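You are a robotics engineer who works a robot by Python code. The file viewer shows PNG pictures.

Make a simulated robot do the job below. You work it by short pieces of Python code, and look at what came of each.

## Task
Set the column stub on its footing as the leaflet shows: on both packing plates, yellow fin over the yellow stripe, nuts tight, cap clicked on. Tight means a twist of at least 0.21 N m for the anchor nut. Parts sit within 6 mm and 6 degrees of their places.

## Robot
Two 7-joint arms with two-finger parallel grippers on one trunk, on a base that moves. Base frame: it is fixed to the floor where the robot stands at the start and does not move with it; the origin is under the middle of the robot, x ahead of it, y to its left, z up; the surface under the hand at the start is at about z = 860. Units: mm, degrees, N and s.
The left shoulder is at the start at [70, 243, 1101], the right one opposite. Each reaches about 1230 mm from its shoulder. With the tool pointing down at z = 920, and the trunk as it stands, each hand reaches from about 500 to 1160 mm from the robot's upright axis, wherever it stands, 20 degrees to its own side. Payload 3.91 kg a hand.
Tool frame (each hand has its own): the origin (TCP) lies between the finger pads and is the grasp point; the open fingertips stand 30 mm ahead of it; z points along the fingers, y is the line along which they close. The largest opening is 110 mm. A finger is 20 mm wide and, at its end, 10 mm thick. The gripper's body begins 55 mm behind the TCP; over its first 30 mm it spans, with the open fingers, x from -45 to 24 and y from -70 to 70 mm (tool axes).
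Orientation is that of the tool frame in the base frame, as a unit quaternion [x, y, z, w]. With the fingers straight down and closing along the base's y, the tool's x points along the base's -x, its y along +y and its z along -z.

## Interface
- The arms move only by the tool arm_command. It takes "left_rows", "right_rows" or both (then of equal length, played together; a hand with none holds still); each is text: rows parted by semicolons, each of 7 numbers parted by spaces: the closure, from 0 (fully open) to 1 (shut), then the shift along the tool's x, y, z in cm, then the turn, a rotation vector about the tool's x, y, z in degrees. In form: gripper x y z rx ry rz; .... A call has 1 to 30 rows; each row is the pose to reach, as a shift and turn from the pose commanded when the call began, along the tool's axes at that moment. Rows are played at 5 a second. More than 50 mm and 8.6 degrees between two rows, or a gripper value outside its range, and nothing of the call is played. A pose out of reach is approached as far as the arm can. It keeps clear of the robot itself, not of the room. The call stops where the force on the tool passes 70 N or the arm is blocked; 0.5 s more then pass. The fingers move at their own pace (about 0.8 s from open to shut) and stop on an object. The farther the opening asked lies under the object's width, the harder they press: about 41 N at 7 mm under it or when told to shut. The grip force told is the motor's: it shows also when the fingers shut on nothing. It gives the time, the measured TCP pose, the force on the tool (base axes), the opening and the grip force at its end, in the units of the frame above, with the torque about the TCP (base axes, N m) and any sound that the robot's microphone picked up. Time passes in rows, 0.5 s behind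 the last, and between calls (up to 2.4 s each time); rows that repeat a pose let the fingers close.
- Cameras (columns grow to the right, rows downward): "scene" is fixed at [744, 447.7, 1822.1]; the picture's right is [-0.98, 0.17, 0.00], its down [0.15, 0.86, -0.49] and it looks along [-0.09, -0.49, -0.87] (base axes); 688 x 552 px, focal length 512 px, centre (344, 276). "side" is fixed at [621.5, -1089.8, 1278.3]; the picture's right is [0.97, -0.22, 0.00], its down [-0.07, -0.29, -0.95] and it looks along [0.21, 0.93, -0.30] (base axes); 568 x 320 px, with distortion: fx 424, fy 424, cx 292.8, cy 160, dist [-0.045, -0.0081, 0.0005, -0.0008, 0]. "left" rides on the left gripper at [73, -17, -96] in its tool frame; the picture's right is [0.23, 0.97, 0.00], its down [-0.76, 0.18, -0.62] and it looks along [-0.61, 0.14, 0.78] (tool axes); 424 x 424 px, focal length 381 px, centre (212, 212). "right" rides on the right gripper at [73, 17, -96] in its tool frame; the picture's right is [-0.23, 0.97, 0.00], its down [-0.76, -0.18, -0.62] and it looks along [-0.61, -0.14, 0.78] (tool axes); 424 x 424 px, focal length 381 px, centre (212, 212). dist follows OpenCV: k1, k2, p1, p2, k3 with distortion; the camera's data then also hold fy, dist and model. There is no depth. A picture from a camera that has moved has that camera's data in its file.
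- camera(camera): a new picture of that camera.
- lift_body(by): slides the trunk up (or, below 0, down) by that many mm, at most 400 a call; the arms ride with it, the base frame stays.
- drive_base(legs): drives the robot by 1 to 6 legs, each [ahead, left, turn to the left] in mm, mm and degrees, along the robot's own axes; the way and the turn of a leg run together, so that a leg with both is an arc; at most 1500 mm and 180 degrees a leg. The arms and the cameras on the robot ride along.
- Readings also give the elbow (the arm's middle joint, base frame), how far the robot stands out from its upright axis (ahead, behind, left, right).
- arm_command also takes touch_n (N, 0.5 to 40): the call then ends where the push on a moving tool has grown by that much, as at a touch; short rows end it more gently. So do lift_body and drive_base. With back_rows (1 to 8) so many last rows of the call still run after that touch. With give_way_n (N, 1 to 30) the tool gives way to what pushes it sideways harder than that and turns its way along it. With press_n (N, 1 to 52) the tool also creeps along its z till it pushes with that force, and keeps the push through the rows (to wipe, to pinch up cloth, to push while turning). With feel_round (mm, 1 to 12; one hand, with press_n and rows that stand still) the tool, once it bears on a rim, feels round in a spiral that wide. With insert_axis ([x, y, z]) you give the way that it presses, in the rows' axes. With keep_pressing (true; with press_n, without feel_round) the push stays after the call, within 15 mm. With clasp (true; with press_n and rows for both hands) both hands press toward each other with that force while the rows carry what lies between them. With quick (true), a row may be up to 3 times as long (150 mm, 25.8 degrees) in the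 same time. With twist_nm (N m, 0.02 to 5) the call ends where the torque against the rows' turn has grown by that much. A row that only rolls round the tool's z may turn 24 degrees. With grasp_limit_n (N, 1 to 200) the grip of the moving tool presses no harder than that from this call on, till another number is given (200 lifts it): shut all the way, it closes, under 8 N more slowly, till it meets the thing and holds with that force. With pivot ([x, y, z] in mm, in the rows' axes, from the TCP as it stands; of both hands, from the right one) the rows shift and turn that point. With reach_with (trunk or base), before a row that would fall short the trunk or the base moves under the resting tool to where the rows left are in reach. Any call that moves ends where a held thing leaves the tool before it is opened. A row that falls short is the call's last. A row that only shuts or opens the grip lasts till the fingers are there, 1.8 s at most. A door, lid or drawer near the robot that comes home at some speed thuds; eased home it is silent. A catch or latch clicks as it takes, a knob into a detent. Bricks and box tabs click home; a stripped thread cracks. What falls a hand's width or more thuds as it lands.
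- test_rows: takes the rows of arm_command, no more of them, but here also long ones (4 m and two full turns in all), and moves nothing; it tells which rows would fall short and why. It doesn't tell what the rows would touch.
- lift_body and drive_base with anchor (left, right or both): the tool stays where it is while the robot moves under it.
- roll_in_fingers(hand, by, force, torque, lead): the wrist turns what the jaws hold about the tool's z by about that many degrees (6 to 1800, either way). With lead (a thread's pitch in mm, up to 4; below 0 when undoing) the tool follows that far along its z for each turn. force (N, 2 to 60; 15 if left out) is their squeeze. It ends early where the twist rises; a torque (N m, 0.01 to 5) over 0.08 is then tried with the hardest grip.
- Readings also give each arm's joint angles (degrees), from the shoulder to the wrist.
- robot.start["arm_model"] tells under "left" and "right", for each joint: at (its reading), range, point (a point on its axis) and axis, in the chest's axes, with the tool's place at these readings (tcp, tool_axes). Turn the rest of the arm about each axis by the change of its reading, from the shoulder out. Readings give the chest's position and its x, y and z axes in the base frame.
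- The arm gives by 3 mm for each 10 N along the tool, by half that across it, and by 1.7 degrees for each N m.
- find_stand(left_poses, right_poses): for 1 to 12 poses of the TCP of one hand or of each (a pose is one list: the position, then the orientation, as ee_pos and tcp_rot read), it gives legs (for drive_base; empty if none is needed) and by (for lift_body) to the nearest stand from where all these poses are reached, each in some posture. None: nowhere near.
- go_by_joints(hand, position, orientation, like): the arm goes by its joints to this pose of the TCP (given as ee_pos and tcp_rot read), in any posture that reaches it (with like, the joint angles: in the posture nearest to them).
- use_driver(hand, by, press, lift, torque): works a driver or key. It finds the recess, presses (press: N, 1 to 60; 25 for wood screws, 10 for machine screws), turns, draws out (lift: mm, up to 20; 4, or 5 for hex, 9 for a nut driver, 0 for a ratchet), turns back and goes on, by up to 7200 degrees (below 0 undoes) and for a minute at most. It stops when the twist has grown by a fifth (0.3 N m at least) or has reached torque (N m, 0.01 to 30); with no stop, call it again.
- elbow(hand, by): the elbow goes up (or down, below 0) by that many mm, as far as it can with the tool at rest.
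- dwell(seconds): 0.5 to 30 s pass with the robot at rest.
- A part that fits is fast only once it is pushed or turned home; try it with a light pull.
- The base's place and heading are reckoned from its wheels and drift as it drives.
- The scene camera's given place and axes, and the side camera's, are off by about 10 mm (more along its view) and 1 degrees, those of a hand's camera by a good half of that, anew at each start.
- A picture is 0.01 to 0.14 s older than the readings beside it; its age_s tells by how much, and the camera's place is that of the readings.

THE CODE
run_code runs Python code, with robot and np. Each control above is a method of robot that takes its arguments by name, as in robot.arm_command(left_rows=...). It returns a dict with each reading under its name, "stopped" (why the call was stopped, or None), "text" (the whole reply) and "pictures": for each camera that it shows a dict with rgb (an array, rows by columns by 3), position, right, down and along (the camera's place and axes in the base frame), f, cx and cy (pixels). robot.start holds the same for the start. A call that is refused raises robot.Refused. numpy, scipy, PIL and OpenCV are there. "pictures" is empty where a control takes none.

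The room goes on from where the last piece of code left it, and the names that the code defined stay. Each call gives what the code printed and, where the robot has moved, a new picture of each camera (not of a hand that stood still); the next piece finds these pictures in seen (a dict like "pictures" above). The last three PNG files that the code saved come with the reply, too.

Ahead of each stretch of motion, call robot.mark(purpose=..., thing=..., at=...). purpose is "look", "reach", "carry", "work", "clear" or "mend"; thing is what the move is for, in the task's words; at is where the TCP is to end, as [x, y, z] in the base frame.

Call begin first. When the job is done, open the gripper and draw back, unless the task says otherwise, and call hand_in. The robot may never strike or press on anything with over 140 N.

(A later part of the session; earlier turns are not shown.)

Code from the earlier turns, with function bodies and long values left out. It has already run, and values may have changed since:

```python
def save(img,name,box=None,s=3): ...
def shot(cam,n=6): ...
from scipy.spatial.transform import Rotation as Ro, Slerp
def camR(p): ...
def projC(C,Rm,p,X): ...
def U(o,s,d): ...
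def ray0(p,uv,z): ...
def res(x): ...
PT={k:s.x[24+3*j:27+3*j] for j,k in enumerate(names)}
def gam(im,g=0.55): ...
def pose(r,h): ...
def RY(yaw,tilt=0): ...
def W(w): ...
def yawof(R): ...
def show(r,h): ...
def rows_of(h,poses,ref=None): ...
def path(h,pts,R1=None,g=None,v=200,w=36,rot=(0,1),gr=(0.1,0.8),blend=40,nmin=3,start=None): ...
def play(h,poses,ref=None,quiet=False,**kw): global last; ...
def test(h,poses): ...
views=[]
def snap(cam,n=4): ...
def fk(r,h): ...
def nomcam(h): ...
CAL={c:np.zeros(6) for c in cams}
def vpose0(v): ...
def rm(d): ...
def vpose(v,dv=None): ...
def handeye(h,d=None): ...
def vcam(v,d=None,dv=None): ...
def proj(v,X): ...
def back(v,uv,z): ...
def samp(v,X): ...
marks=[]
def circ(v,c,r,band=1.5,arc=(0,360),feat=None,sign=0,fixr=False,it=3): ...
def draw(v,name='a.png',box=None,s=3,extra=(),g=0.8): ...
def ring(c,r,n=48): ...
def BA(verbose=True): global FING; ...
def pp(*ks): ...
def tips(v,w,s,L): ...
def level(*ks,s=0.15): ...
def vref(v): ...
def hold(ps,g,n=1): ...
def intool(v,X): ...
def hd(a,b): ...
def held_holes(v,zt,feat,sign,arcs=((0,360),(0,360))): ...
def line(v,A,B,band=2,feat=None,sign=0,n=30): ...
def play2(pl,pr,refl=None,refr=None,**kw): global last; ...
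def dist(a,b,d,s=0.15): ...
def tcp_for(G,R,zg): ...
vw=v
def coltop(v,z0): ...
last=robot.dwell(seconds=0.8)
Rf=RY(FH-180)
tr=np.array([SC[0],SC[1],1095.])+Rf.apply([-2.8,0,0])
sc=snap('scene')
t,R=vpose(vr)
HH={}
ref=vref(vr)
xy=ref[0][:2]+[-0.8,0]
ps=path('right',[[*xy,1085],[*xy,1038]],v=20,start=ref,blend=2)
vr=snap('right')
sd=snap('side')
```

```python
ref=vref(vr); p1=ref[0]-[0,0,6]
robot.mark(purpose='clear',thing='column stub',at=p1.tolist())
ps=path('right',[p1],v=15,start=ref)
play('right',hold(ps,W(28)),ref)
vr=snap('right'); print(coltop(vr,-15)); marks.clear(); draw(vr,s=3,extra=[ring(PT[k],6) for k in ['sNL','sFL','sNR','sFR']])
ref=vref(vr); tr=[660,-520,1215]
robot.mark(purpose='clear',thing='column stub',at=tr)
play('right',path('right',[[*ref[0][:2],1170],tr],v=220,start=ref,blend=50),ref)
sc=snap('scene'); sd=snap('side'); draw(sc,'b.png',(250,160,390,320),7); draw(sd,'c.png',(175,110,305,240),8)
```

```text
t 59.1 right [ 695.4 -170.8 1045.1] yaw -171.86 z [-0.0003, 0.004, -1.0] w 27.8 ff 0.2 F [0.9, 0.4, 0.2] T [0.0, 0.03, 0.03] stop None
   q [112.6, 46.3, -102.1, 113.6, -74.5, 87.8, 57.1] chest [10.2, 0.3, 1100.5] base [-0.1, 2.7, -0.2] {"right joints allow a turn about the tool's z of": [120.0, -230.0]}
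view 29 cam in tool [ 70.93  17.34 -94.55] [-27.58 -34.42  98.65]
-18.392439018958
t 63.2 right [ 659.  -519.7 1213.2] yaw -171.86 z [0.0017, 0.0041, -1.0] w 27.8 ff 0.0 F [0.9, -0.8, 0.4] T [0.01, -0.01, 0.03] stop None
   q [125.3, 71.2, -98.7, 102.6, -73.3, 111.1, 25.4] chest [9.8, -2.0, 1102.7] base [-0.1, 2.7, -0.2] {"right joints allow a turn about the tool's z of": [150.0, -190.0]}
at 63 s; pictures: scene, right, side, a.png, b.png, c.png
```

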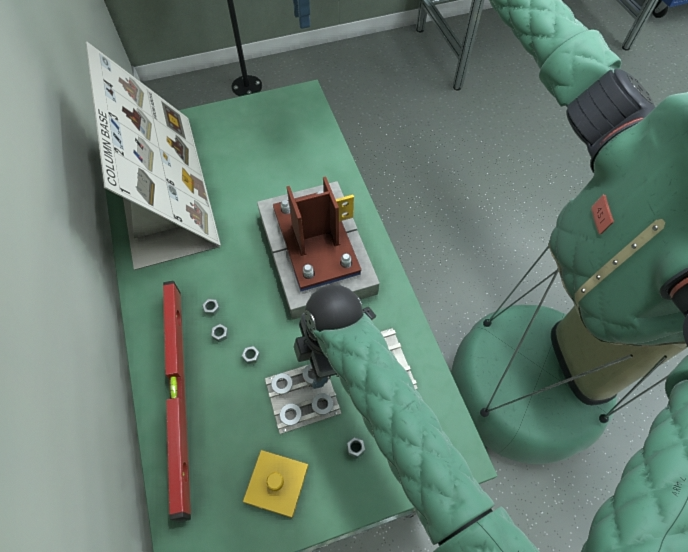

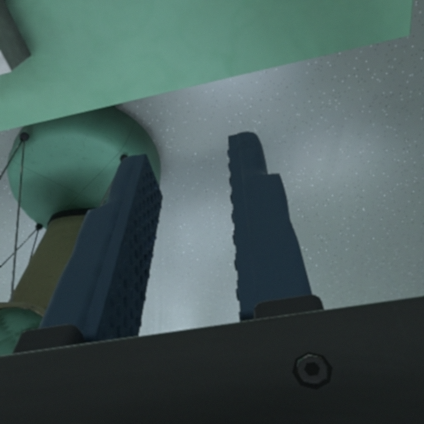

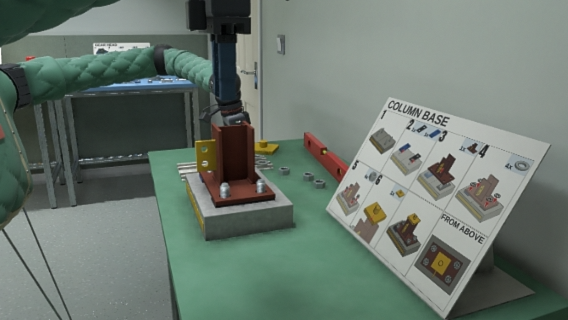

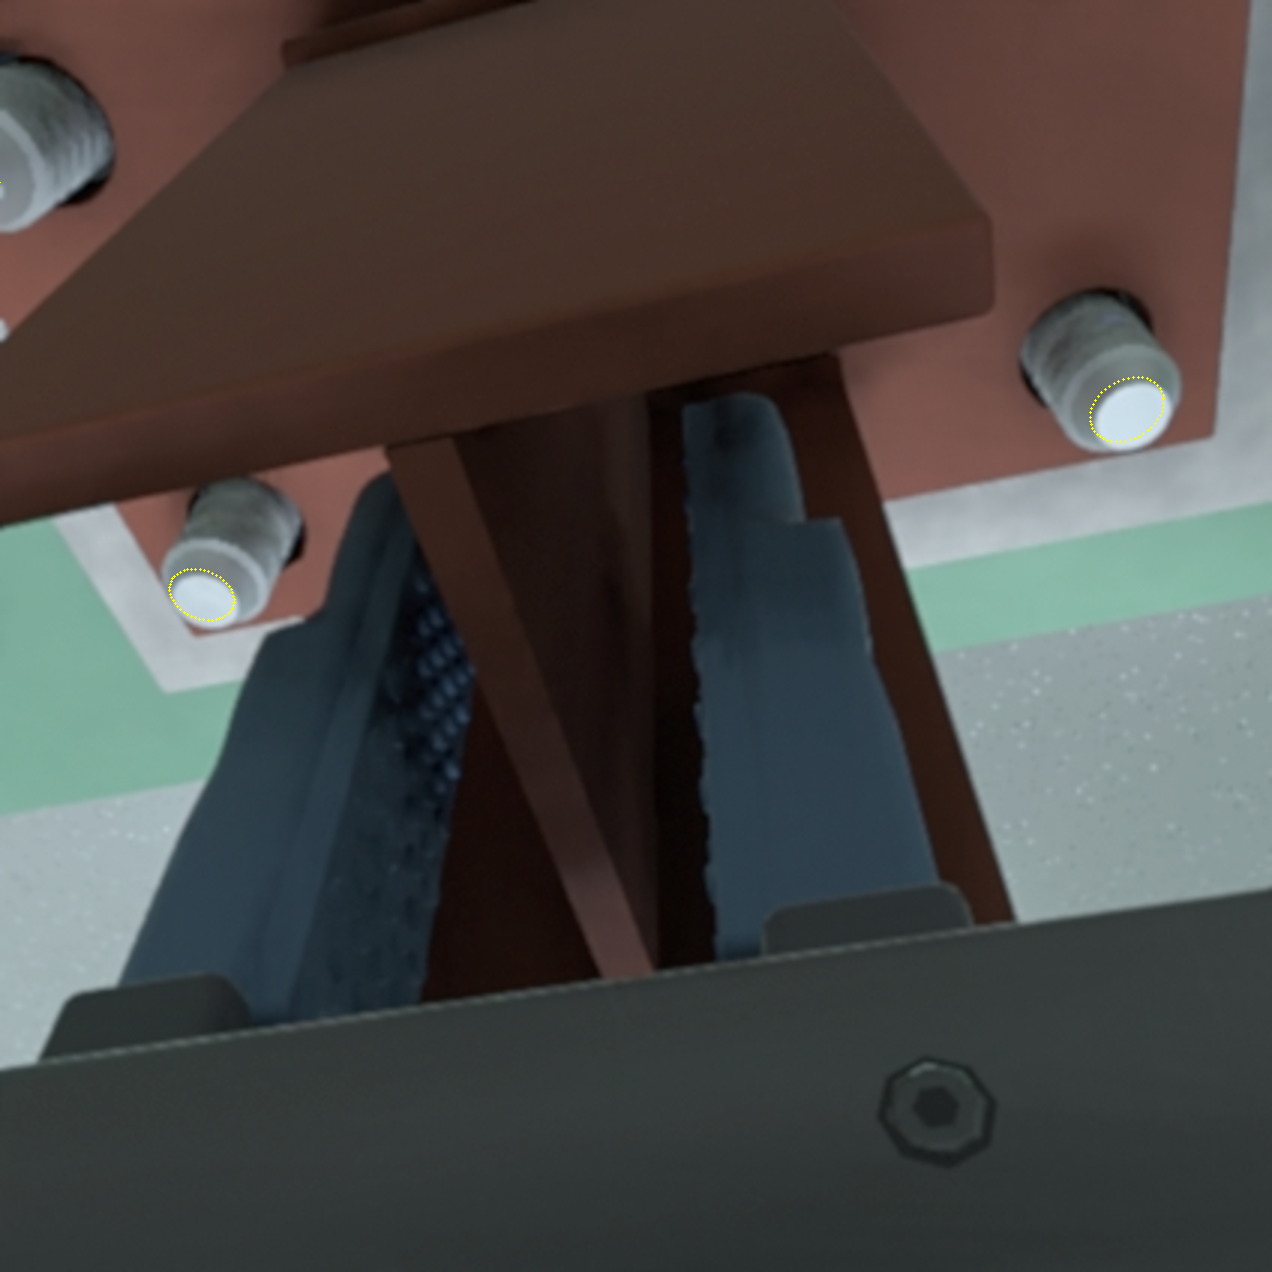

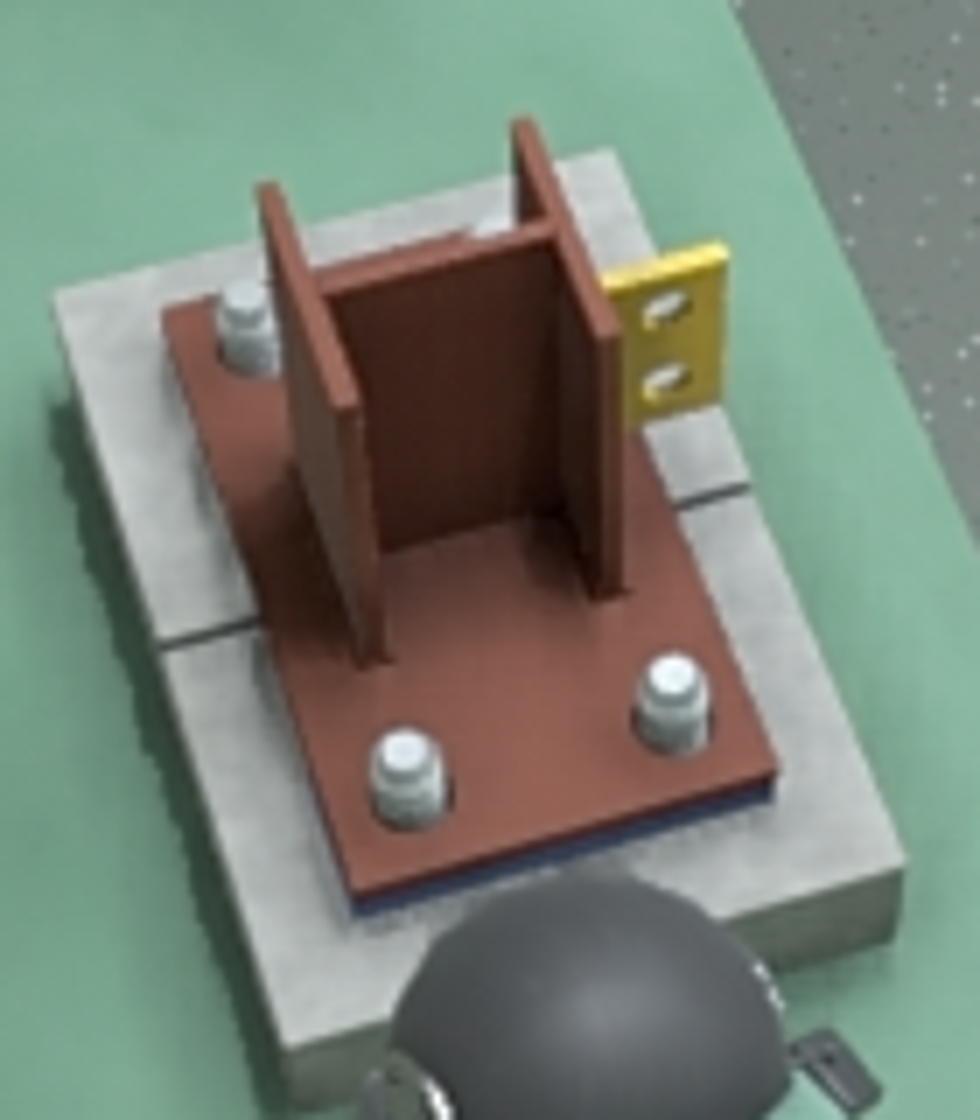

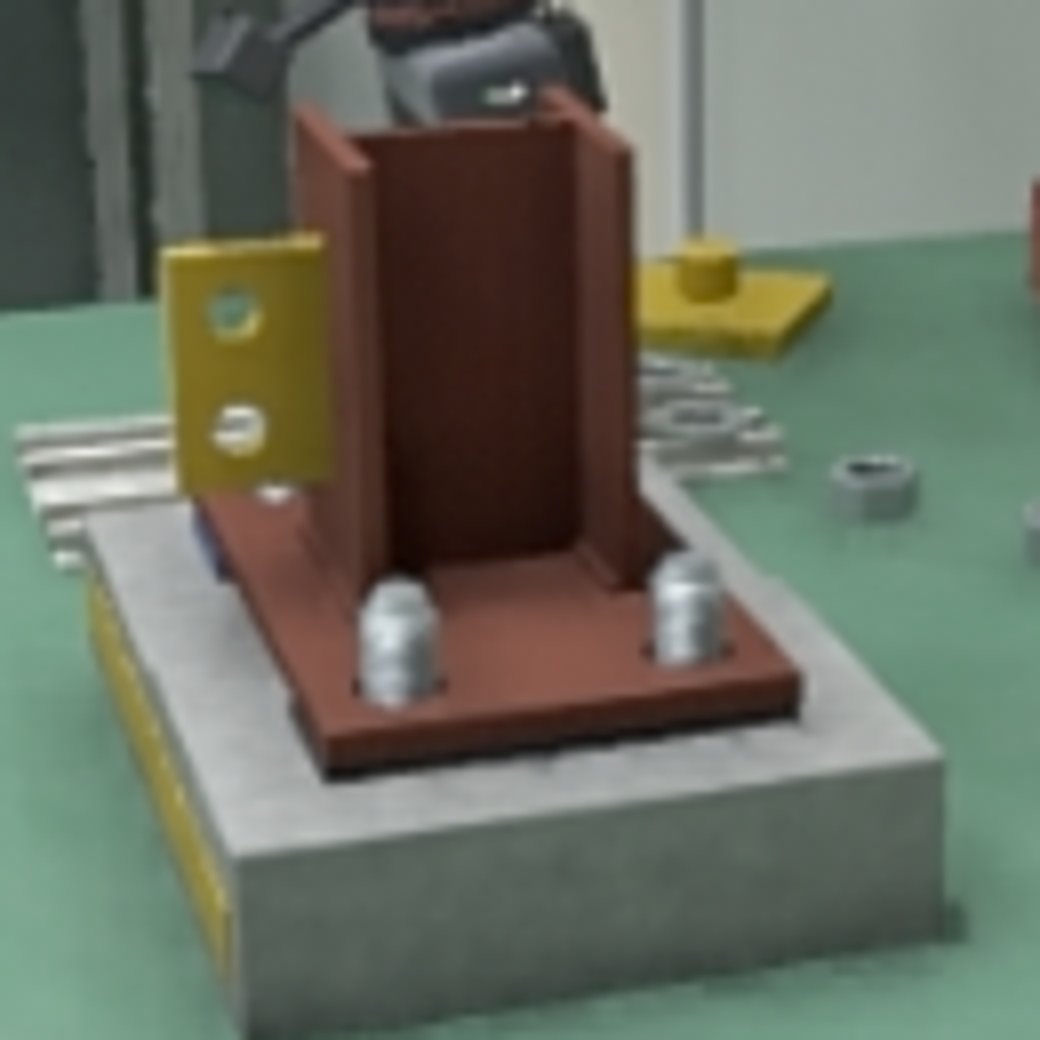

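```python
for k in ('sNR','sNL'):
    c,rr,e,n=circ(vr,PT[k],5.9,band=1.5,feat=[1,1,1],sign=-1,fixr=True); vr['obs'][k]=(*proj(vr,c)[0],0.5)
vr['obs'].update(U((0,0),3,dict(fNL=(166,693),qNR=(1214,435),uFR=(989,214))))
sc['obs']=U((250,160),7,dict(uFR=(255,186),uNR=(531,116),uNL=(622,333),uFL=(334,408),qFR=(160,311),qNL=(778,768),qFL=(350,895)))
sd['obs']=U((175,110),8,dict(uFR=(635,148),uNR=(349,170),uNL=(294,102),uFL=(560,87),qFR=(802,671),qNR=(326,736)))
level('uFR','uNR','uNL','uFL'); level('qFR','qNR')
BA(); pp('sNL','sFL','sNR','sFR','uFR','uNR','uNL','uFL','qFR','qNR','wNR','wNL','wFR','wFL','n1','n2','n3','n4','rk1')
SC=np.mean([PT[k] for k in ['sNL','sFL','sNR','sFR']],0); FH=hd(PT['sNR']+PT['sFR'],PT['sNL']+PT['sFL'])[0]-90
RF=Ro.from_euler('z',FH,degrees=True)
def tofoot(X): return RF.inv().apply(np.array(X)-[SC[0],SC[1],0])
print(SC,FH,tofoot([PT[k] for k in ['uFR','uNR','uNL','uFL']]))
def boxpts(x0,x1,y0,y1,z0,z1,st=4):
    g=[np.linspace(a,b,max(2,int(abs(b-a)/st)+1)) for a,b in ((x0,x1),(y0,y1),(z0,z1))]
    P=np.stack(np.meshgrid(*g,indexing='ij'),-1); m=np.ones(P.shape[:3],bool); m[1:-1,1:-1,1:-1]=False; return P[m]
def sph(c,r,n=400):
    i=np.arange(n)+.5; z=1-2*i/n; a=np.pi*(1+5**.5)*i; return np.array(c)+r*np.c_[np.sqrt(1-z*z)*np.cos(a),np.sqrt(1-z*z)*np.sin(a),z]
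def gparts(w):
    f=np.vstack([boxpts(-10,10,w/2,w/2+11,8,33),boxpts(-10,10,w/2,w/2+16,-42,8),boxpts(-13,13,w/2,w/2+17,-52,-42)])
    return dict(fing=np.vstack([f,f*[1,-1,1]]),body=boxpts(-24,24,-70,70,-100,-52),box=boxpts(-45,-24,-22,22,-97,-52),wrist=np.vstack([ring([0,0,z],40) for z in range(-140,-94,5)]+[sph([0,0,-188],52,800)]),cam=np.vstack([sph([83,-14,-108],25),boxpts(35,75,-22,5,-130,-106)]))
ZT=1062.5
ENV=[((-43,-33,-41,41,930,ZT)),((33,43,-41,41,930,ZT)),((-35,35,-3.5,3.5,930,ZT)),((-88,-40,-4,4,955,1035))]
def clear(t,R,w):
    out={}
    for k,P in gparts(w).items():
        Q=tofoot(t+R.apply(P)); d=1e9
        for b in ENV:
            b=np.array(b,float).reshape(3,2); q=np.abs(Q-b.mean(1))-(b[:,1]-b[:,0])/2
            d=min(d,(np.linalg.norm(np.maximum(q,0),axis=1)+np.minimum(q.max(1),0)).min())
        out[k]=d
    k=min(out,key=out.get); return round(out[k],1),k
def pclear(ps):
    r=[(*clear(p,R,110*(1-g)),i) for i,(p,R,g) in enumerate(ps)]; return min(r)
for k,tl_,ys in [('sNL',-12,range(-162,20,20)),('sFL',-12,range(-162,20,20)),('sNR',-12,range(18,100,10)),('sFR',-12,range(18,100,10)),('sNL',-18,range(-162,20,20)),('sNR',22,range(-162,20,20)),('sFR',22,range(-162,20,20))]:
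    print(k,tl_,[(y,float(clear(tcp_for([*PT[k][:2],942],RY(y,tl_),27),RY(y,tl_),50)[0])) for y in ys])
```

```text
cost 1349.9 dof 275 fing [ 9.47  1.05 32.51] bad [('side', np.float64(6.7)), ('side', np.float64(-4.4)), ('fing', np.float64(6.3)), ((0, 'fNL'), np.float64(3.0)), ((0, 'p3'), np.float64(3.1)), ((1, 'sFL'), np.float64(-4.1)), ((1, 'fNR'), np.float64(3.6)), ((1, 'fFL'), np.float64(-5.8)), ((1, 'h3'), np.float64(3.0)), ((1, 'h1'), np.float64(-4.6)), ((1, 'p1'), np.float64(-5.8)), ((1, 't2'), np.float64(-2.9)), ((1, 't1'), np.float64(-5.9)), ((1, 'knob'), np.float64(-5.2)), ((1, 'bcNR'), np.float64(-3.3)), ((1, 'bcFR'), np.float64(-4.5)), ((1, 'kcNL'), np.float64(-5.4)), ((1, 'kcFL'), np.float64(-7.3)), ((1, 'c1'), np.float64(-6.6)), ((1, 'c2'), np.float64(-6.5)), ((1, 'c4'), np.float64(-8.3)), ((3, 'pose'), np.float64(4.9)), ((3, 'pose'), np.float64(3.2)), ((3, 'pose'), np.float64(6.8)), ((3, 'pose'), np.float64(4.5)), ((3, 't2'), np.float64(4.3)), ((6, 'c2'), np.float64(-5.7)), ((16, 'pose'), np.float64(3.4)), ((18, 'pose'), np.float64(-3.1)), ((19, 'h4'), np.float64(-2.8)), ((24, 'pose'), np.float64(-3.3)), ((30, 'uFR'), np.float64(46.1)), ((30, 'uFR'), np.float64(45.6)), ((30, 'uNL'), np.float64(-3.4)), ((30, 'uFL'), np.float64(3.3)), ((31, 'uFR'), np.float64(-33.0)), ((31, 'uFR'), np.float64(124.9)), ((31, 'uNR'), np.float64(157.4)), ((31, 'uNL'), np.float64(-2.9)), ((31, 'uNL'), np.float64(138.7)), ((31, 'uFL'), np.float64(6.0)), ((31, 'uFL'), np.float64(130.6)), ((31, 'qFR'), np.float64(8.7)), ((31, 'qNR'), np.float64(11.6))]
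scene [ 6.22 -5.22 12.02  0.09  0.06 -0.66] [4.53 2.61 3.63 0.18 0.25 0.09]
side [ -1.03 -10.33  46.75  -3.06   0.8   -0.45] [2.28 2.89 5.71 0.27 0.26 0.1 ]
left [ 1.08  5.81  1.12 -0.1   0.48 -0.19] [0.42 0.38 2.2  0.12 0.16 0.09]
right [-5.    9.69  8.45  0.85  1.14  0.87] [0.6  0.57 2.21 0.19 0.22 0.13]
sNL [646.58 -90.48 955.92] +- [0.32 0.28 2.23]
sFL [725.83 -79.4  955.91] +- [0.35 0.31 2.23]
sNR [ 670.05 -258.82  955.94] +- [0.33 0.28 2.23]
sFR [ 749.29 -247.8   955.93] +- [0.34 0.33 2.23]
uFR [ 698.2  -238.22  931.35] +- [26.55 19.58 78.82]
uNR [ 649.22 -320.77  931.33] +- [ 9.39 66.71 78.82]
uNL [ 638.18 -230.2   931.33] +- [ 9.45 58.85 78.82]
uFL [ 723.55 -217.59  931.33] +- [ 5.13 57.4  78.82]
qFR [ 775.76 -273.05  921.09] +- [0.95 2.62 3.38]
qNR [ 645.95 -289.48  921.08] +- [1.35 1.28 3.38]
wNR [748.18 110.18 870.33] +- [0.61 0.4  2.33]
wNL [739.47 171.65 870.32] +- [0.61 0.48 2.33]
wFR [808.74 118.97 870.36] +- [0.79 0.51 2.33]
wFL [800.39 180.16 870.3 ] +- [0.88 0.6  2.33]
n1 [937.15 -79.43 860.29] +- [1.26 1.65 2.78]
n2 [922.98 -16.31 860.27] +- [1.21 1.4  2.78]
n3 [864.97  43.26 860.26] +- [1.15 1.27 2.78]
n4 [693.71 259.28 860.26] +- [1.05 0.71 2.78]
rk1 [722.74  80.97 856.92] +- [0.59 0.39 2.35]
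[ 697.94 -169.13  955.93] 7.934219909224467 [[  -9.28  -68.47  931.35]
 [ -69.18 -143.47  931.33]
 [ -67.62  -52.24  931.33]
 [  18.68  -51.53  931.33]]
sNL -12 [(-162, -4.8), (-142, 4.6), (-122, 8.7), (-102, 11.4), (-82, 16.4), (-62, 12.7), (-42, 8.7), (-22, 9.1), (-2, -2.0), (18, -4.9)]
sFL -12 [(-162, -1.9), (-142, 9.2), (-122, 8.7), (-102, 12.8), (-82, 16.4), (-62, 11.4), (-42, 8.7), (-22, 4.6), (-2, -4.7), (18, -5.0)]
sNR -12 [(18, -1.9), (28, 5.2), (38, 9.1), (48, 9.4), (58, 8.7), (68, 9.4), (78, 12.7), (88, 15.2), (98, 16.4)]
sFR -12 [(18, -4.8), (28, 2.1), (38, 4.7), (48, 10.2), (58, 8.7), (68, 9.1), (78, 11.4), (88, 14.6), (98, 16.4)]
sNL -18 [(-162, -0.3), (-142, 4.6), (-122, 14.2), (-102, 20.6), (-82, 25.6), (-62, 21.9), (-42, 15.9), (-22, 8.8), (-2, 3.0), (18, -5.0)]
sNR 22 [(-162, 3.8), (-142, 8.7), (-122, 13.9), (-102, 13.6), (-82, 16.6), (-62, 22.4), (-42, 14.2), (-22, 4.5), (-2, -5.0), (18, -4.9)]
sFR 22 [(-162, -5.0), (-142, 4.7), (-122, 14.0), (-102, 13.7), (-82, 15.9), (-62, 20.9), (-42, 20.2), (-22, 8.6), (-2, 3.8), (18, -4.9)]
at 63 s; pictures: none, as the robot has not moved
```

```python
for k in ['uFR','uNR','uNL','uFL']: PT[k]=back(sc,sc['obs'][k],1062)[0]
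for k in ['qFR','qNR']: PT[k]=back(sc if k in sc['obs'] else vr,(sc if k in sc['obs'] else vr)['obs'][k],931)[0]
CAL['side']=np.array([-2.97,-9.74,7.19,-0.9,-0.65,-0.13])
BA(False); BA(); pp('sNL','sFL','sNR','sFR','uFR','uNR','uNL','uFL','qFR','qNR','wNR','wNL','wFR','wFL','n1','n2','n3','n4','rk1','fNL')
def upd():
    global SC,FH,RF
    SC=np.mean([PT[k] for k in ['sNL','sFL','sNR','sFR']],0); FH=hd(PT['sNR']+PT['sFR'],PT['sNL']+PT['sFL'])[0]-90; RF=Ro.from_euler('z',FH,degrees=True)
upd(); print(SC,FH,tofoot([PT[k] for k in ['uFR','uNR','uNL','uFL']]))
marks.clear()
for k in ['wNR','wNL','wFR']:
    print(k,circ(vw,PT[k],20,arc=(-100,100)),circ(vw,PT[k],10.6,arc=(110,250),band=1))
draw(vw,box=(130,50,390,240),s=5,extra=[ring(PT['wNR']-[0,0,3],20),ring(PT['wNR']-[0,0,3],10.6)])
```

```text
cost 71.9 dof 275 fing [ 9.52  0.99 30.03] bad [((6, 'kcFR'), np.float64(-2.9))]
scene [ 6.5  -6.1   8.37 -0.05  0.18 -0.45] [3.08 2.15 2.49 0.15 0.17 0.07]
side [-3.07 -9.88  7.1  -0.89 -0.66 -0.12] [1.51 1.7  2.16 0.1  0.14 0.08]
left [ 2.02  5.31 -0.89 -0.32  0.05 -0.17] [0.33 0.31 0.61 0.1  0.12 0.08]
right [-3.41  6.48  6.69 -0.12  0.47  0.26] [0.39 0.32 0.52 0.1  0.12 0.09]
sNL [646.16 -90.82 958.36] +- [0.29 0.25 0.64]
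sFL [725.31 -79.59 958.33] +- [0.31 0.28 0.64]
sNR [ 669.96 -259.12  958.35] +- [0.28 0.25 0.63]
sFR [ 749.18 -247.94  958.32] +- [0.29 0.29 0.65]
uFR [ 742.35 -203.38 1062.28] +- [0.46 0.48 0.86]
uNR [ 663.87 -213.47 1062.29] +- [0.83 1.36 0.87]
uNL [ 652.57 -134.96 1062.31] +- [0.9  1.34 0.87]
uFL [ 730.96 -124.46 1062.29] +- [0.85 1.29 0.87]
qFR [ 776.34 -267.47  931.55] +- [0.84 1.3  0.93]
qNR [ 649.7  -287.08  931.54] +- [0.64 0.58 0.93]
wNR [747.69 110.03 875.68] +- [0.54 0.39 0.78]
wNL [739.21 171.19 875.69] +- [0.54 0.46 0.78]
wFR [808.24 118.81 875.71] +- [0.7  0.48 0.78]
wFL [800.25 179.88 875.69] +- [0.75 0.56 0.78]
n1 [934.52 -73.2  875.58] +- [0.97 1.21 1.04]
n2 [920.3  -10.7  875.58] +- [0.97 1.16 1.05]
n3 [862.99  47.93 875.58] +- [0.96 1.11 1.05]
n4 [691.91 258.85 875.57] +- [0.73 0.66 1.05]
rk1 [722.8   81.07 861.4 ] +- [0.53 0.38 0.91]
fNL [583.75 -44.38 908.17] +- [0.7  0.63 0.8 ]
[ 697.65 -169.37  958.34] 8.060648597749875 [[  39.48  -39.95 1062.28]
 [ -39.63  -38.93 1062.29]
 [ -39.82   40.39 1062.31]
 [  39.28   39.79 1062.29]]
wNR (array([748.24, 110.03, 875.68]), np.float64(19.513148210236768), np.float64(0.09759081048821017), 49) (array([748.25, 110.06, 875.68]), np.float64(11.148224253206699), np.float64(0.057922984757155405), 35)
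wNL (array([739.02, 171.5 , 875.69]), np.float64(19.730602021931535), np.float64(0.13091861526034343), 44) (array([738.69, 171.24, 875.69]), np.float64(10.4948926996451), np.float64(0.05791016215188449), 35)
wFR (array([809.01, 118.58, 875.71]), np.float64(20.04849497899275), np.float64(0.18670710652697053), 50) (array([809.26, 118.75, 875.71]), np.float64(10.886701900165596), np.float64(0.08585875367944062), 28)
at 63 s; pictures: a.png
```

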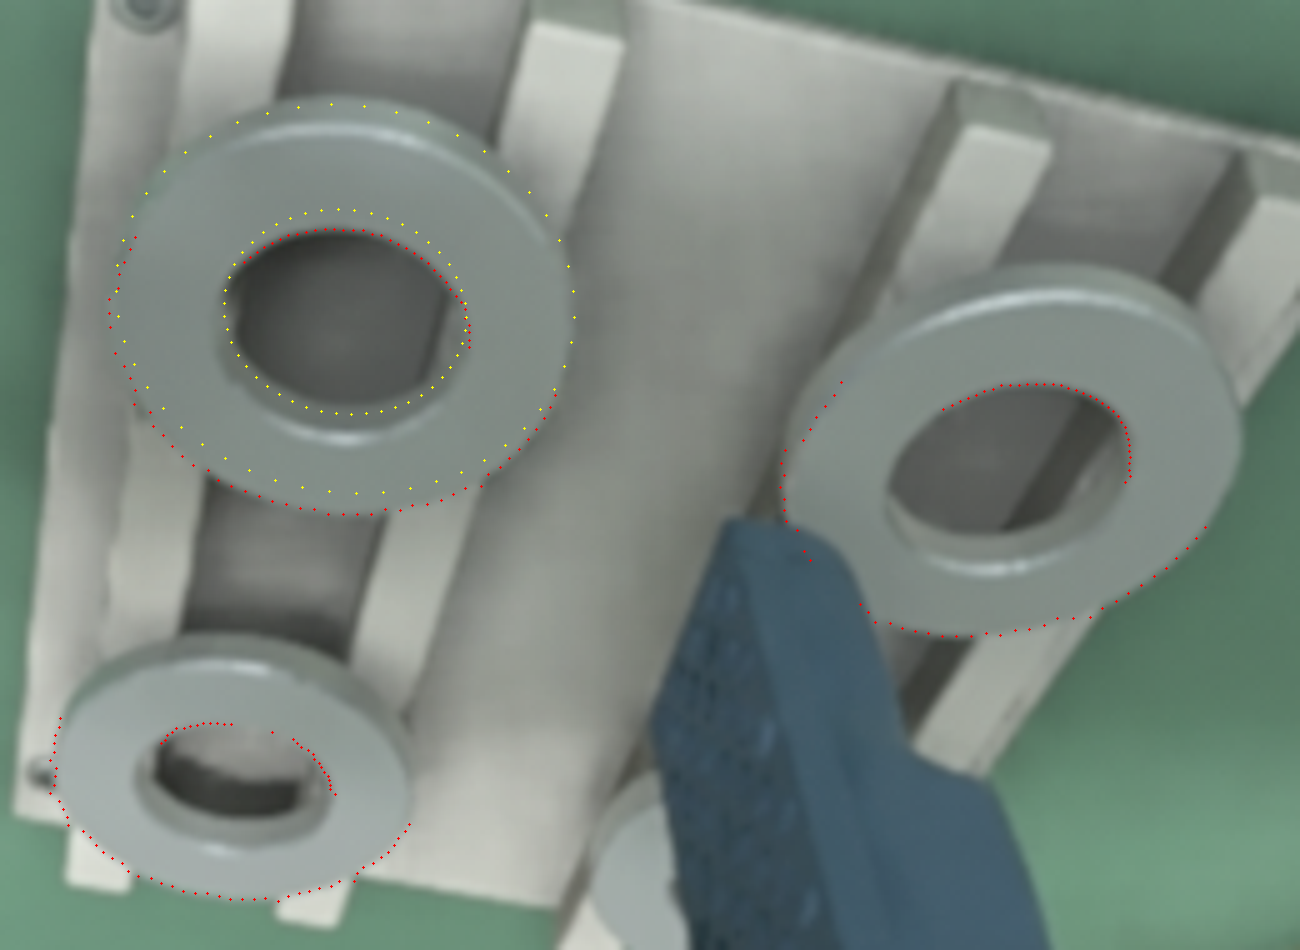

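```python
ZG=25.5
def gpath(h,pts,R1,zg,g=None,start=None,**kw):
    t,R=start or pose(last,h); o=np.array([0,0,zg] if np.isscalar(zg) else zg,float)
    return [(p-Rr.apply(o),Rr,gg) for p,Rr,gg in path(h,pts,R1,g,start=(t+R.apply(o),R),**kw)]
def gpt(ref,zg): return ref[0]+ref[1].apply([0,0,zg] if np.isscalar(zg) else zg)
def soft(ps,ref):  # gentle first rows of a lift
    return [(ref[0]+[0,0,1.5],ref[1],ps[0][2])]+ps
def fit_washer(v,c,band=1.8):
    c=np.array(c,float); C,_=vcam(v); a=hd(C,c)[0]
    for b in (band,1.0):
        c1=circ(v,c,19.9,band=b,arc=(a-65,a+65),fixr=True,it=2); c2=circ(v,c,10.9,band=b,arc=(a+115,a+245),fixr=True,it=2)
        c=(c1[0]+c2[0])/2
    print('washer',c1[0],c2[0],round(c1[2],2),round(c2[2],2)); return c
def pick_washer(v,k,tilt=-12):
    c=fit_washer(v,PT[k]); ref=vref(v); G=c-[0,0,2]; R=RY(8,tilt)
    robot.mark(purpose='reach',thing='washer',at=tcp_for(G,R,ZG).tolist())
    ps=gpath('left',[G],R,ZG,W(50),start=ref,v=70,gr=(0,0.4))
    play('left',hold(hold(ps,W(46)),1.0),ref); return snap('left')
v=snap('left'); marks.clear(); v=pick_washer(v,'wNR'); draw(v,'b.png',s=2)
ref=vref(v); G=gpt(ref,ZG); S=PT['sNL']; R=RY(-42,-12)
ps=gpath('left',[[*G[:2],995],[S[0]+3,S[1]+25,997],[*S[:2],991]],R,ZG,start=ref,v=140,blend=55,rot=(0.15,0.8)); print(pclear(ps),len(ps))
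if abs(last['left_gripper_width']-39.5)<2 and pclear(ps)[0]>5:
    robot.mark(purpose='carry',thing='washer',at=tcp_for([*S[:2],942],R,ZG).tolist())
    play('left',soft(ps,ref),ref)
    v=snap('left'); draw(v,extra=[ring(S,6),ring(gpt(vref(v),ZG)+[0,0,2],20)])
```

```text
view 32 cam in tool [ 73.12 -15.26 -94.99] [-32.69 -25.78  73.74]
washer [748.48 110.24 875.68] [748.47 110.37 875.68] 0.11 0.06
t 65.6 left [743.4 110.2 898.2] yaw 8.08 z [0.2052, 0.0304, -0.9782] w 38.5 ff 40.8 F [-0.1, -0.3, 0.5] T [-0.03, -0.02, 0.0] stop None
   q [94.8, 40.6, -97.1, 112.6, -100.6, 82.7, -98.8] chest [9.7, -2.0, 1102.8] base [-0.1, 2.7, -0.2] {'left_mean force': [-0.28, 0.15, 0.61], 'right_mean force': [-0.04, -0.23, 0.02], "left joints allow a turn about the tool's z of": [70.0, -280.0]}
view 33 cam in tool [ 71.17 -17.58 -96.18] [-32.5  -25.76  73.7 ]
(np.float64(16.1), 'box', 15) 16
t 69.5 left [ 639.7  -88.2 1015.5] yaw -41.98 z [0.1579, -0.1437, -0.9769] w 38.5 ff 41.3 F [-0.3, 1.1, -0.5] T [0.01, 0.0, 0.0] stop None
   q [100.0, 25.6, -88.9, 115.7, -89.1, 82.6, -131.2] chest [10.9, -4.1, 1101.6] base [-0.1, 2.7, -0.2] {"left joints allow a turn about the tool's z of": [40.0, -300.0]}
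view 34 cam in tool [ 72.36 -16.47 -95.12] [-32.36 -25.79  73.87]
at 69 s; pictures: scene, left, side, b.png, a.png
```

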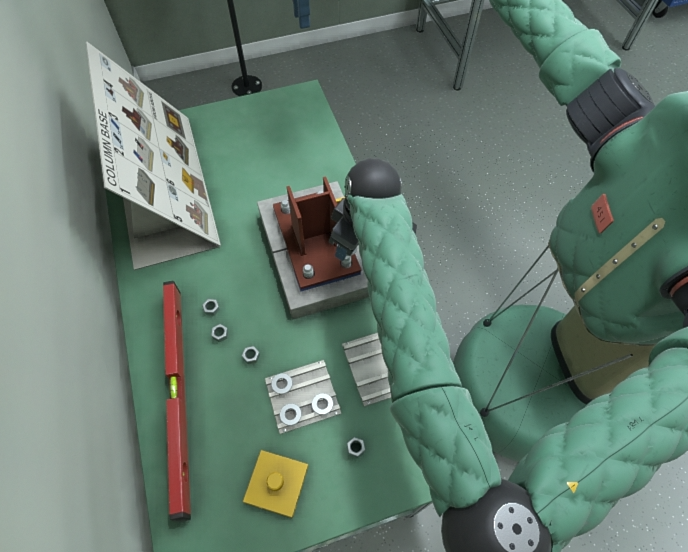

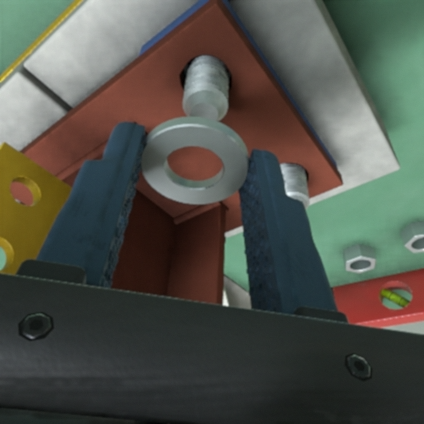

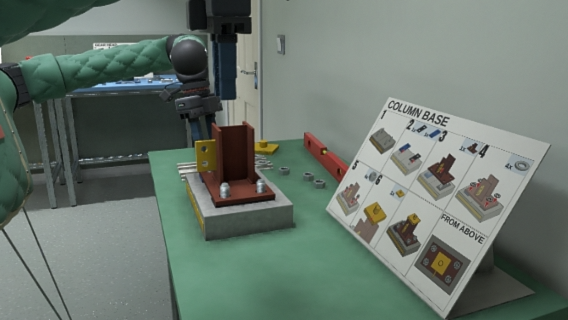

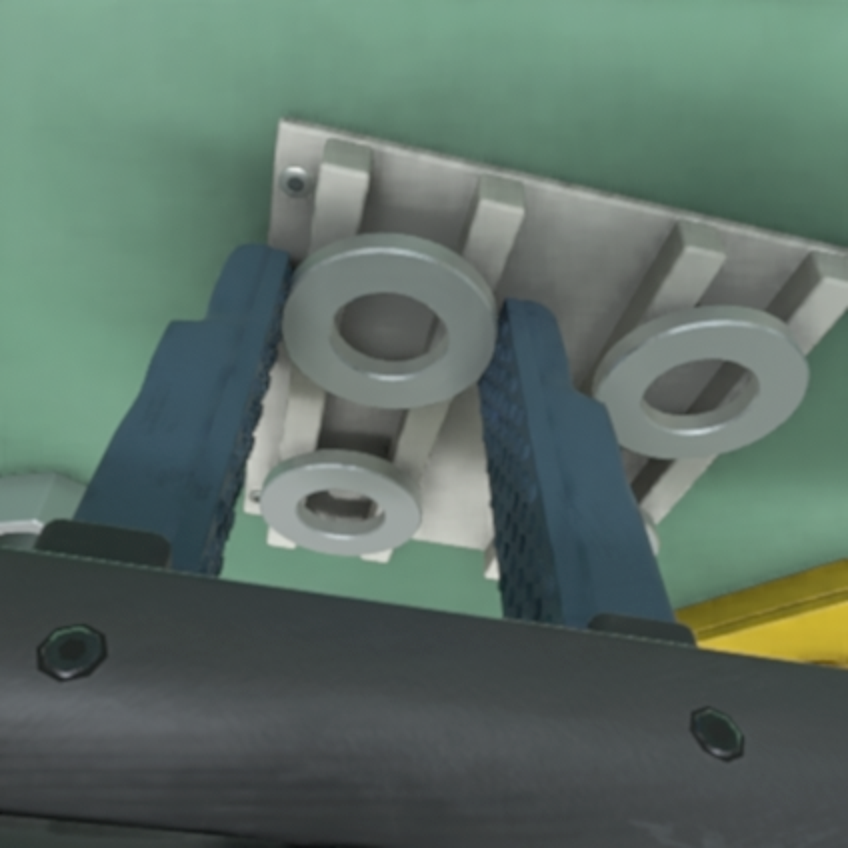

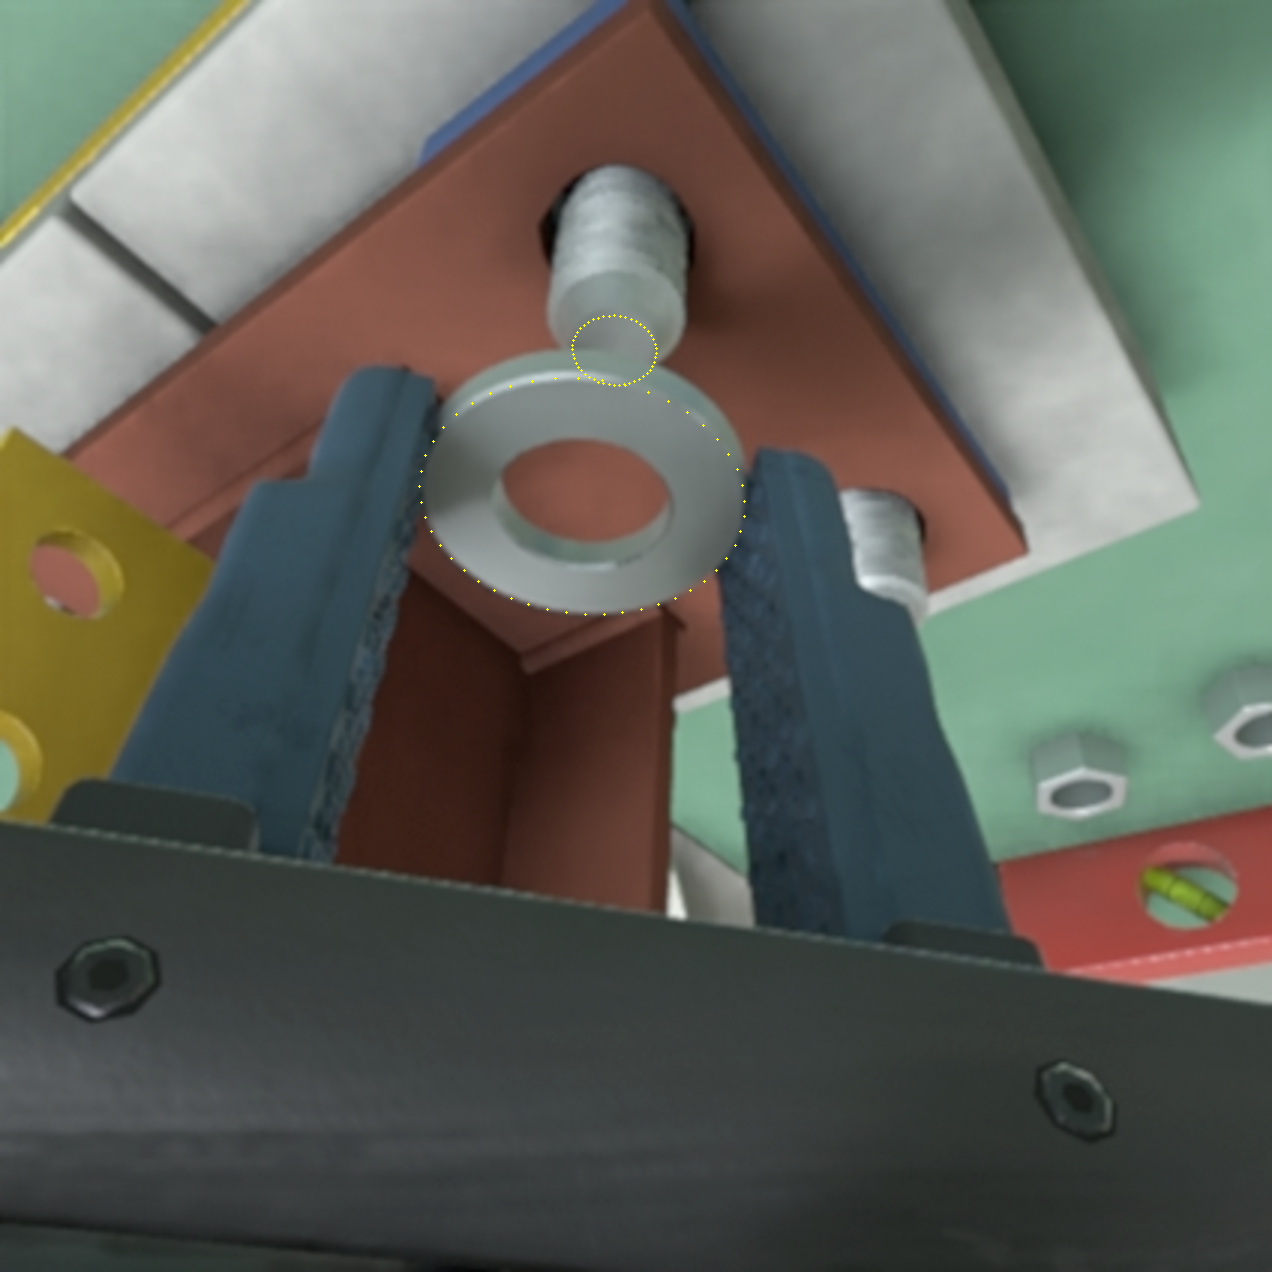

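```python
w_=views[10]
for dz in (5,6,7,8): print(dz,circ(w_,PT['sNL']-[0,0,dz],9.8,band=1.2)[:3],PT['sNL'])
v['obs']=U((0,0),3,dict(n1=(1081,793),fFL=(1200,505),qFL=(1029,552),sNL=(613,352)))
views[33]['obs']=U((0,0),2,dict(rk1=(280,119),wNL=(699,395),wFR=(340,513)))
BA(False); upd(); pp('sNL','n1','wNL','wFR','wFL')
marks.clear(); ref=vref(v); G=gpt(ref,ZG); c=fit_washer(v,G+[0,0,2]); print(G,c)
def lower_washer(v,k,yaw,c,tilt=-12):
    ref=vref(v); G=gpt(ref,ZG); xy=G[:2]+PT[k][:2]-c[:2]; R=RY(yaw,tilt)
    ps=gpath('left',[[*xy,978],[*xy,943]],R,ZG,start=ref,v=28,blend=6,rot=(0,0.4)); print(pclear(ps)); assert pclear(ps)[0]>4
    robot.mark(purpose='carry',thing='washer',at=ps[-1][0].tolist())
    play('left',ps,ref,touch_n=8); return snap('left')
v=lower_washer(v,'sNL',-42,c); draw(v,extra=[ring(PT['sNL'],6)])
```

```text
5 (array([645.49, -91.16, 953.36]), np.float64(9.900718388118456), np.float64(0.12760217878055702)) [646.16 -90.82 958.36]
6 (array([645.91, -90.94, 952.36]), np.float64(10.00667049565603), np.float64(0.10212936474326018)) [646.16 -90.82 958.36]
7 (array([645.83, -91.  , 951.36]), np.float64(10.145812821912275), np.float64(0.24186970646771577)) [646.16 -90.82 958.36]
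8 (array([646.21, -90.81, 950.36]), np.float64(10.260730489719595), np.float64(0.22495557300951674)) [646.16 -90.82 958.36]
sNL [646.17 -90.87 958.46] +- [0.27 0.23 0.58]
n1 [934.49 -72.55 875.62] +- [0.93 0.71 0.89]
wNL [739.03 171.34 875.84] +- [0.5  0.44 0.72]
wFR [808.42 118.83 875.91] +- [0.67 0.41 0.72]
wFL [800.16 180.04 875.85] +- [0.73 0.54 0.72]
washer [643.78 -91.65 992.39] [643.58 -91.39 992.39] 0.09 0.07
[643.97 -91.75 990.39] [643.68 -91.52 992.39]
(np.float64(8.2), 'box', 3)
t 72.3 left [643.2 -86.9 969.9] yaw -42.05 z [0.157, -0.135, -0.9783] w 38.5 ff 41.3 F [0.8, -0.6, -0.2] T [-0.02, 0.0, -0.01] stop None
   q [97.9, 25.5, -91.7, 116.1, -92.5, 80.6, -130.9] chest [9.6, -4.8, 1101.9] base [-0.1, 2.7, -0.2] {"left joints allow a turn about the tool's z of": [40.0, -300.0]}
view 35 cam in tool [ 72.11 -16.2  -95.68] [-32.59 -25.67  73.78]
at 72 s; pictures: scene, left, side, a.png
```

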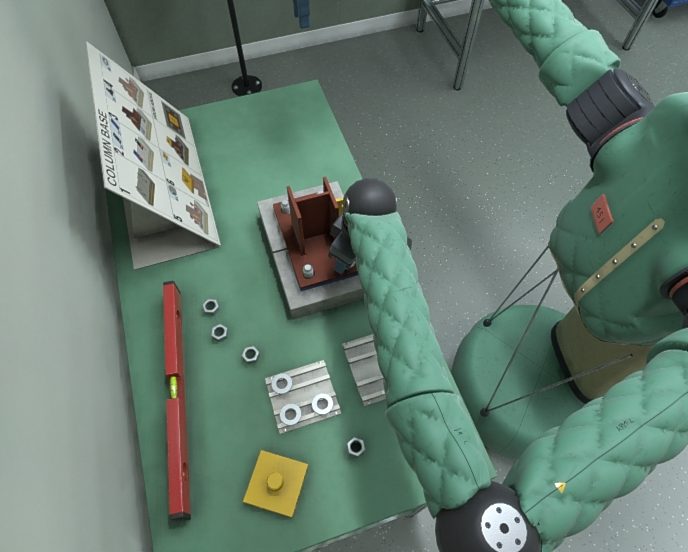

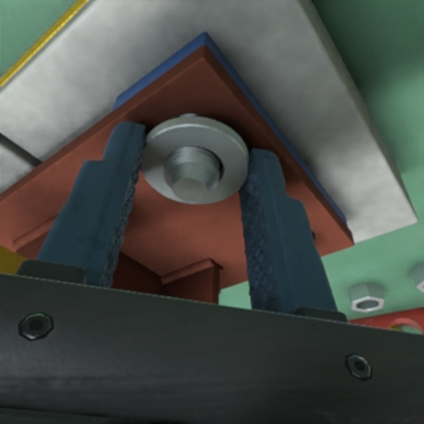

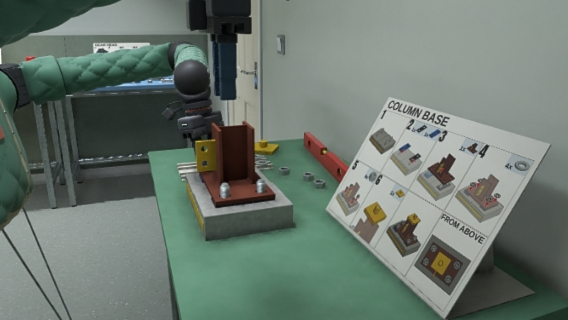

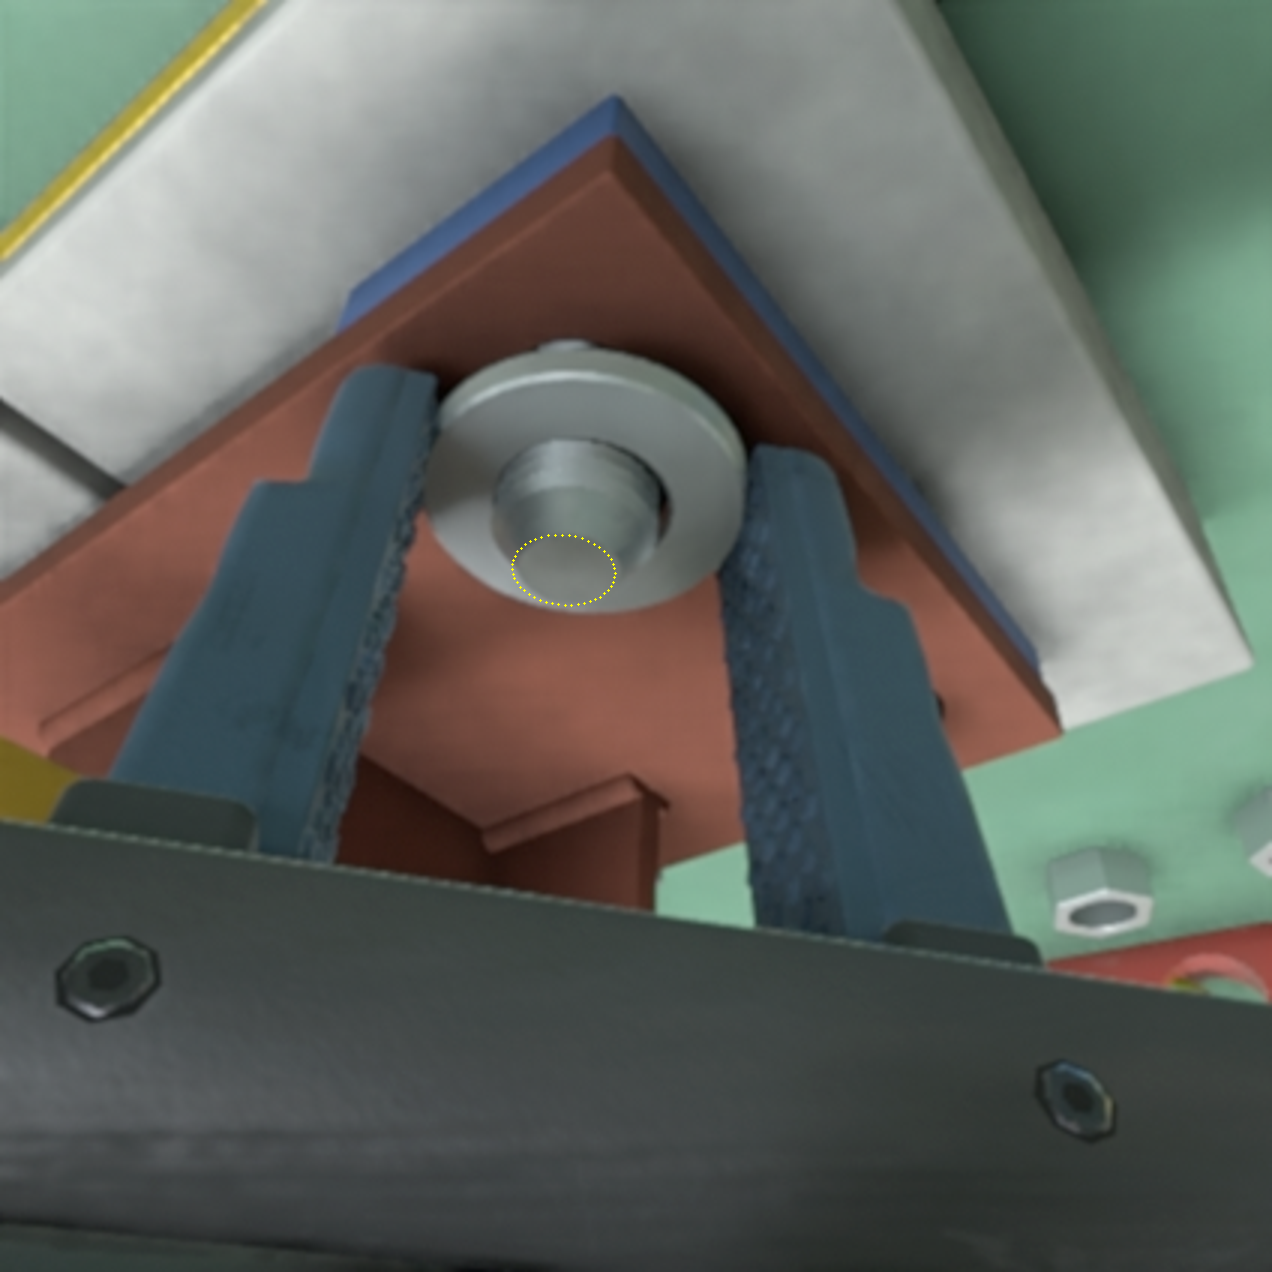

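```python
def drop_washer(v,zend=942):
    ref=vref(v); G=gpt(ref,ZG); p1=ref[0]-[0,0,max(0,G[2]-zend)]
    robot.mark(purpose='clear',thing='washer',at=p1.tolist())
    play('left',([(p1,ref[1],1.0)] if G[2]-zend>1 else [])+[(p1,ref[1],W(52))],ref); return snap('left')
v=drop_washer(v); draw(v,'b.png',s=2,extra=[ring([*PT['sNL'][:2],935.5],20)])
ref=vref(v); G=gpt(ref,ZG); T=PT['wFR']; R=RY(8,-12)
ps=gpath('left',[[*G[:2],990],[T[0],T[1],985],[*T[:2],905]],R,ZG,W(54),start=ref,v=200,blend=50,rot=(0.25,0.9)); print(pclear(ps),len(ps)); assert pclear(ps)[0]>4
robot.mark(purpose='reach',thing='washer',at=tcp_for(T-[0,0,2],R,ZG).tolist())
play('left',ps,ref); v=snap('left'); marks.clear(); fit_washer(v,T); draw(v,s=2)
```

```text
t 73.0 left [643.4 -87.6 967.1] yaw -42.05 z [0.1559, -0.1325, -0.9789] w 51.7 ff 0.0 F [-0.3, 0.6, -0.1] T [-0.02, 0.0, 0.04] stop None
   q [97.7, 25.5, -91.8, 116.0, -92.7, 80.5, -130.9] chest [9.8, -4.7, 1101.9] base [-0.1, 2.7, -0.2] {"left joints allow a turn about the tool's z of": [40.0, -300.0]}
view 36 cam in tool [ 73.39 -15.69 -95.63] [-32.42 -25.89  73.77]
(np.float64(8.2), 'box', 0) 13
t 75.9 left [800.9 118.  928. ] yaw 8.06 z [0.2016, 0.0262, -0.9791] w 54.7 ff 0.1 F [0.5, 0.4, -0.3] T [0.02, 0.04, 0.01] stop None
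   q [96.3, 39.0, -96.1, 104.7, -97.7, 83.0, -105.6] chest [11.0, -2.2, 1102.3] base [-0.1, 2.7, -0.2] {"left joints allow a turn about the tool's z of": [60.0, -280.0]}
view 37 cam in tool [ 71.16 -16.28 -94.71] [-32.58 -25.84  73.84]
washer [810.11 118.4  875.91] [809.98 118.46 875.91] 0.09 0.06
at 76 s; pictures: scene, left, side, b.png, a.png
```

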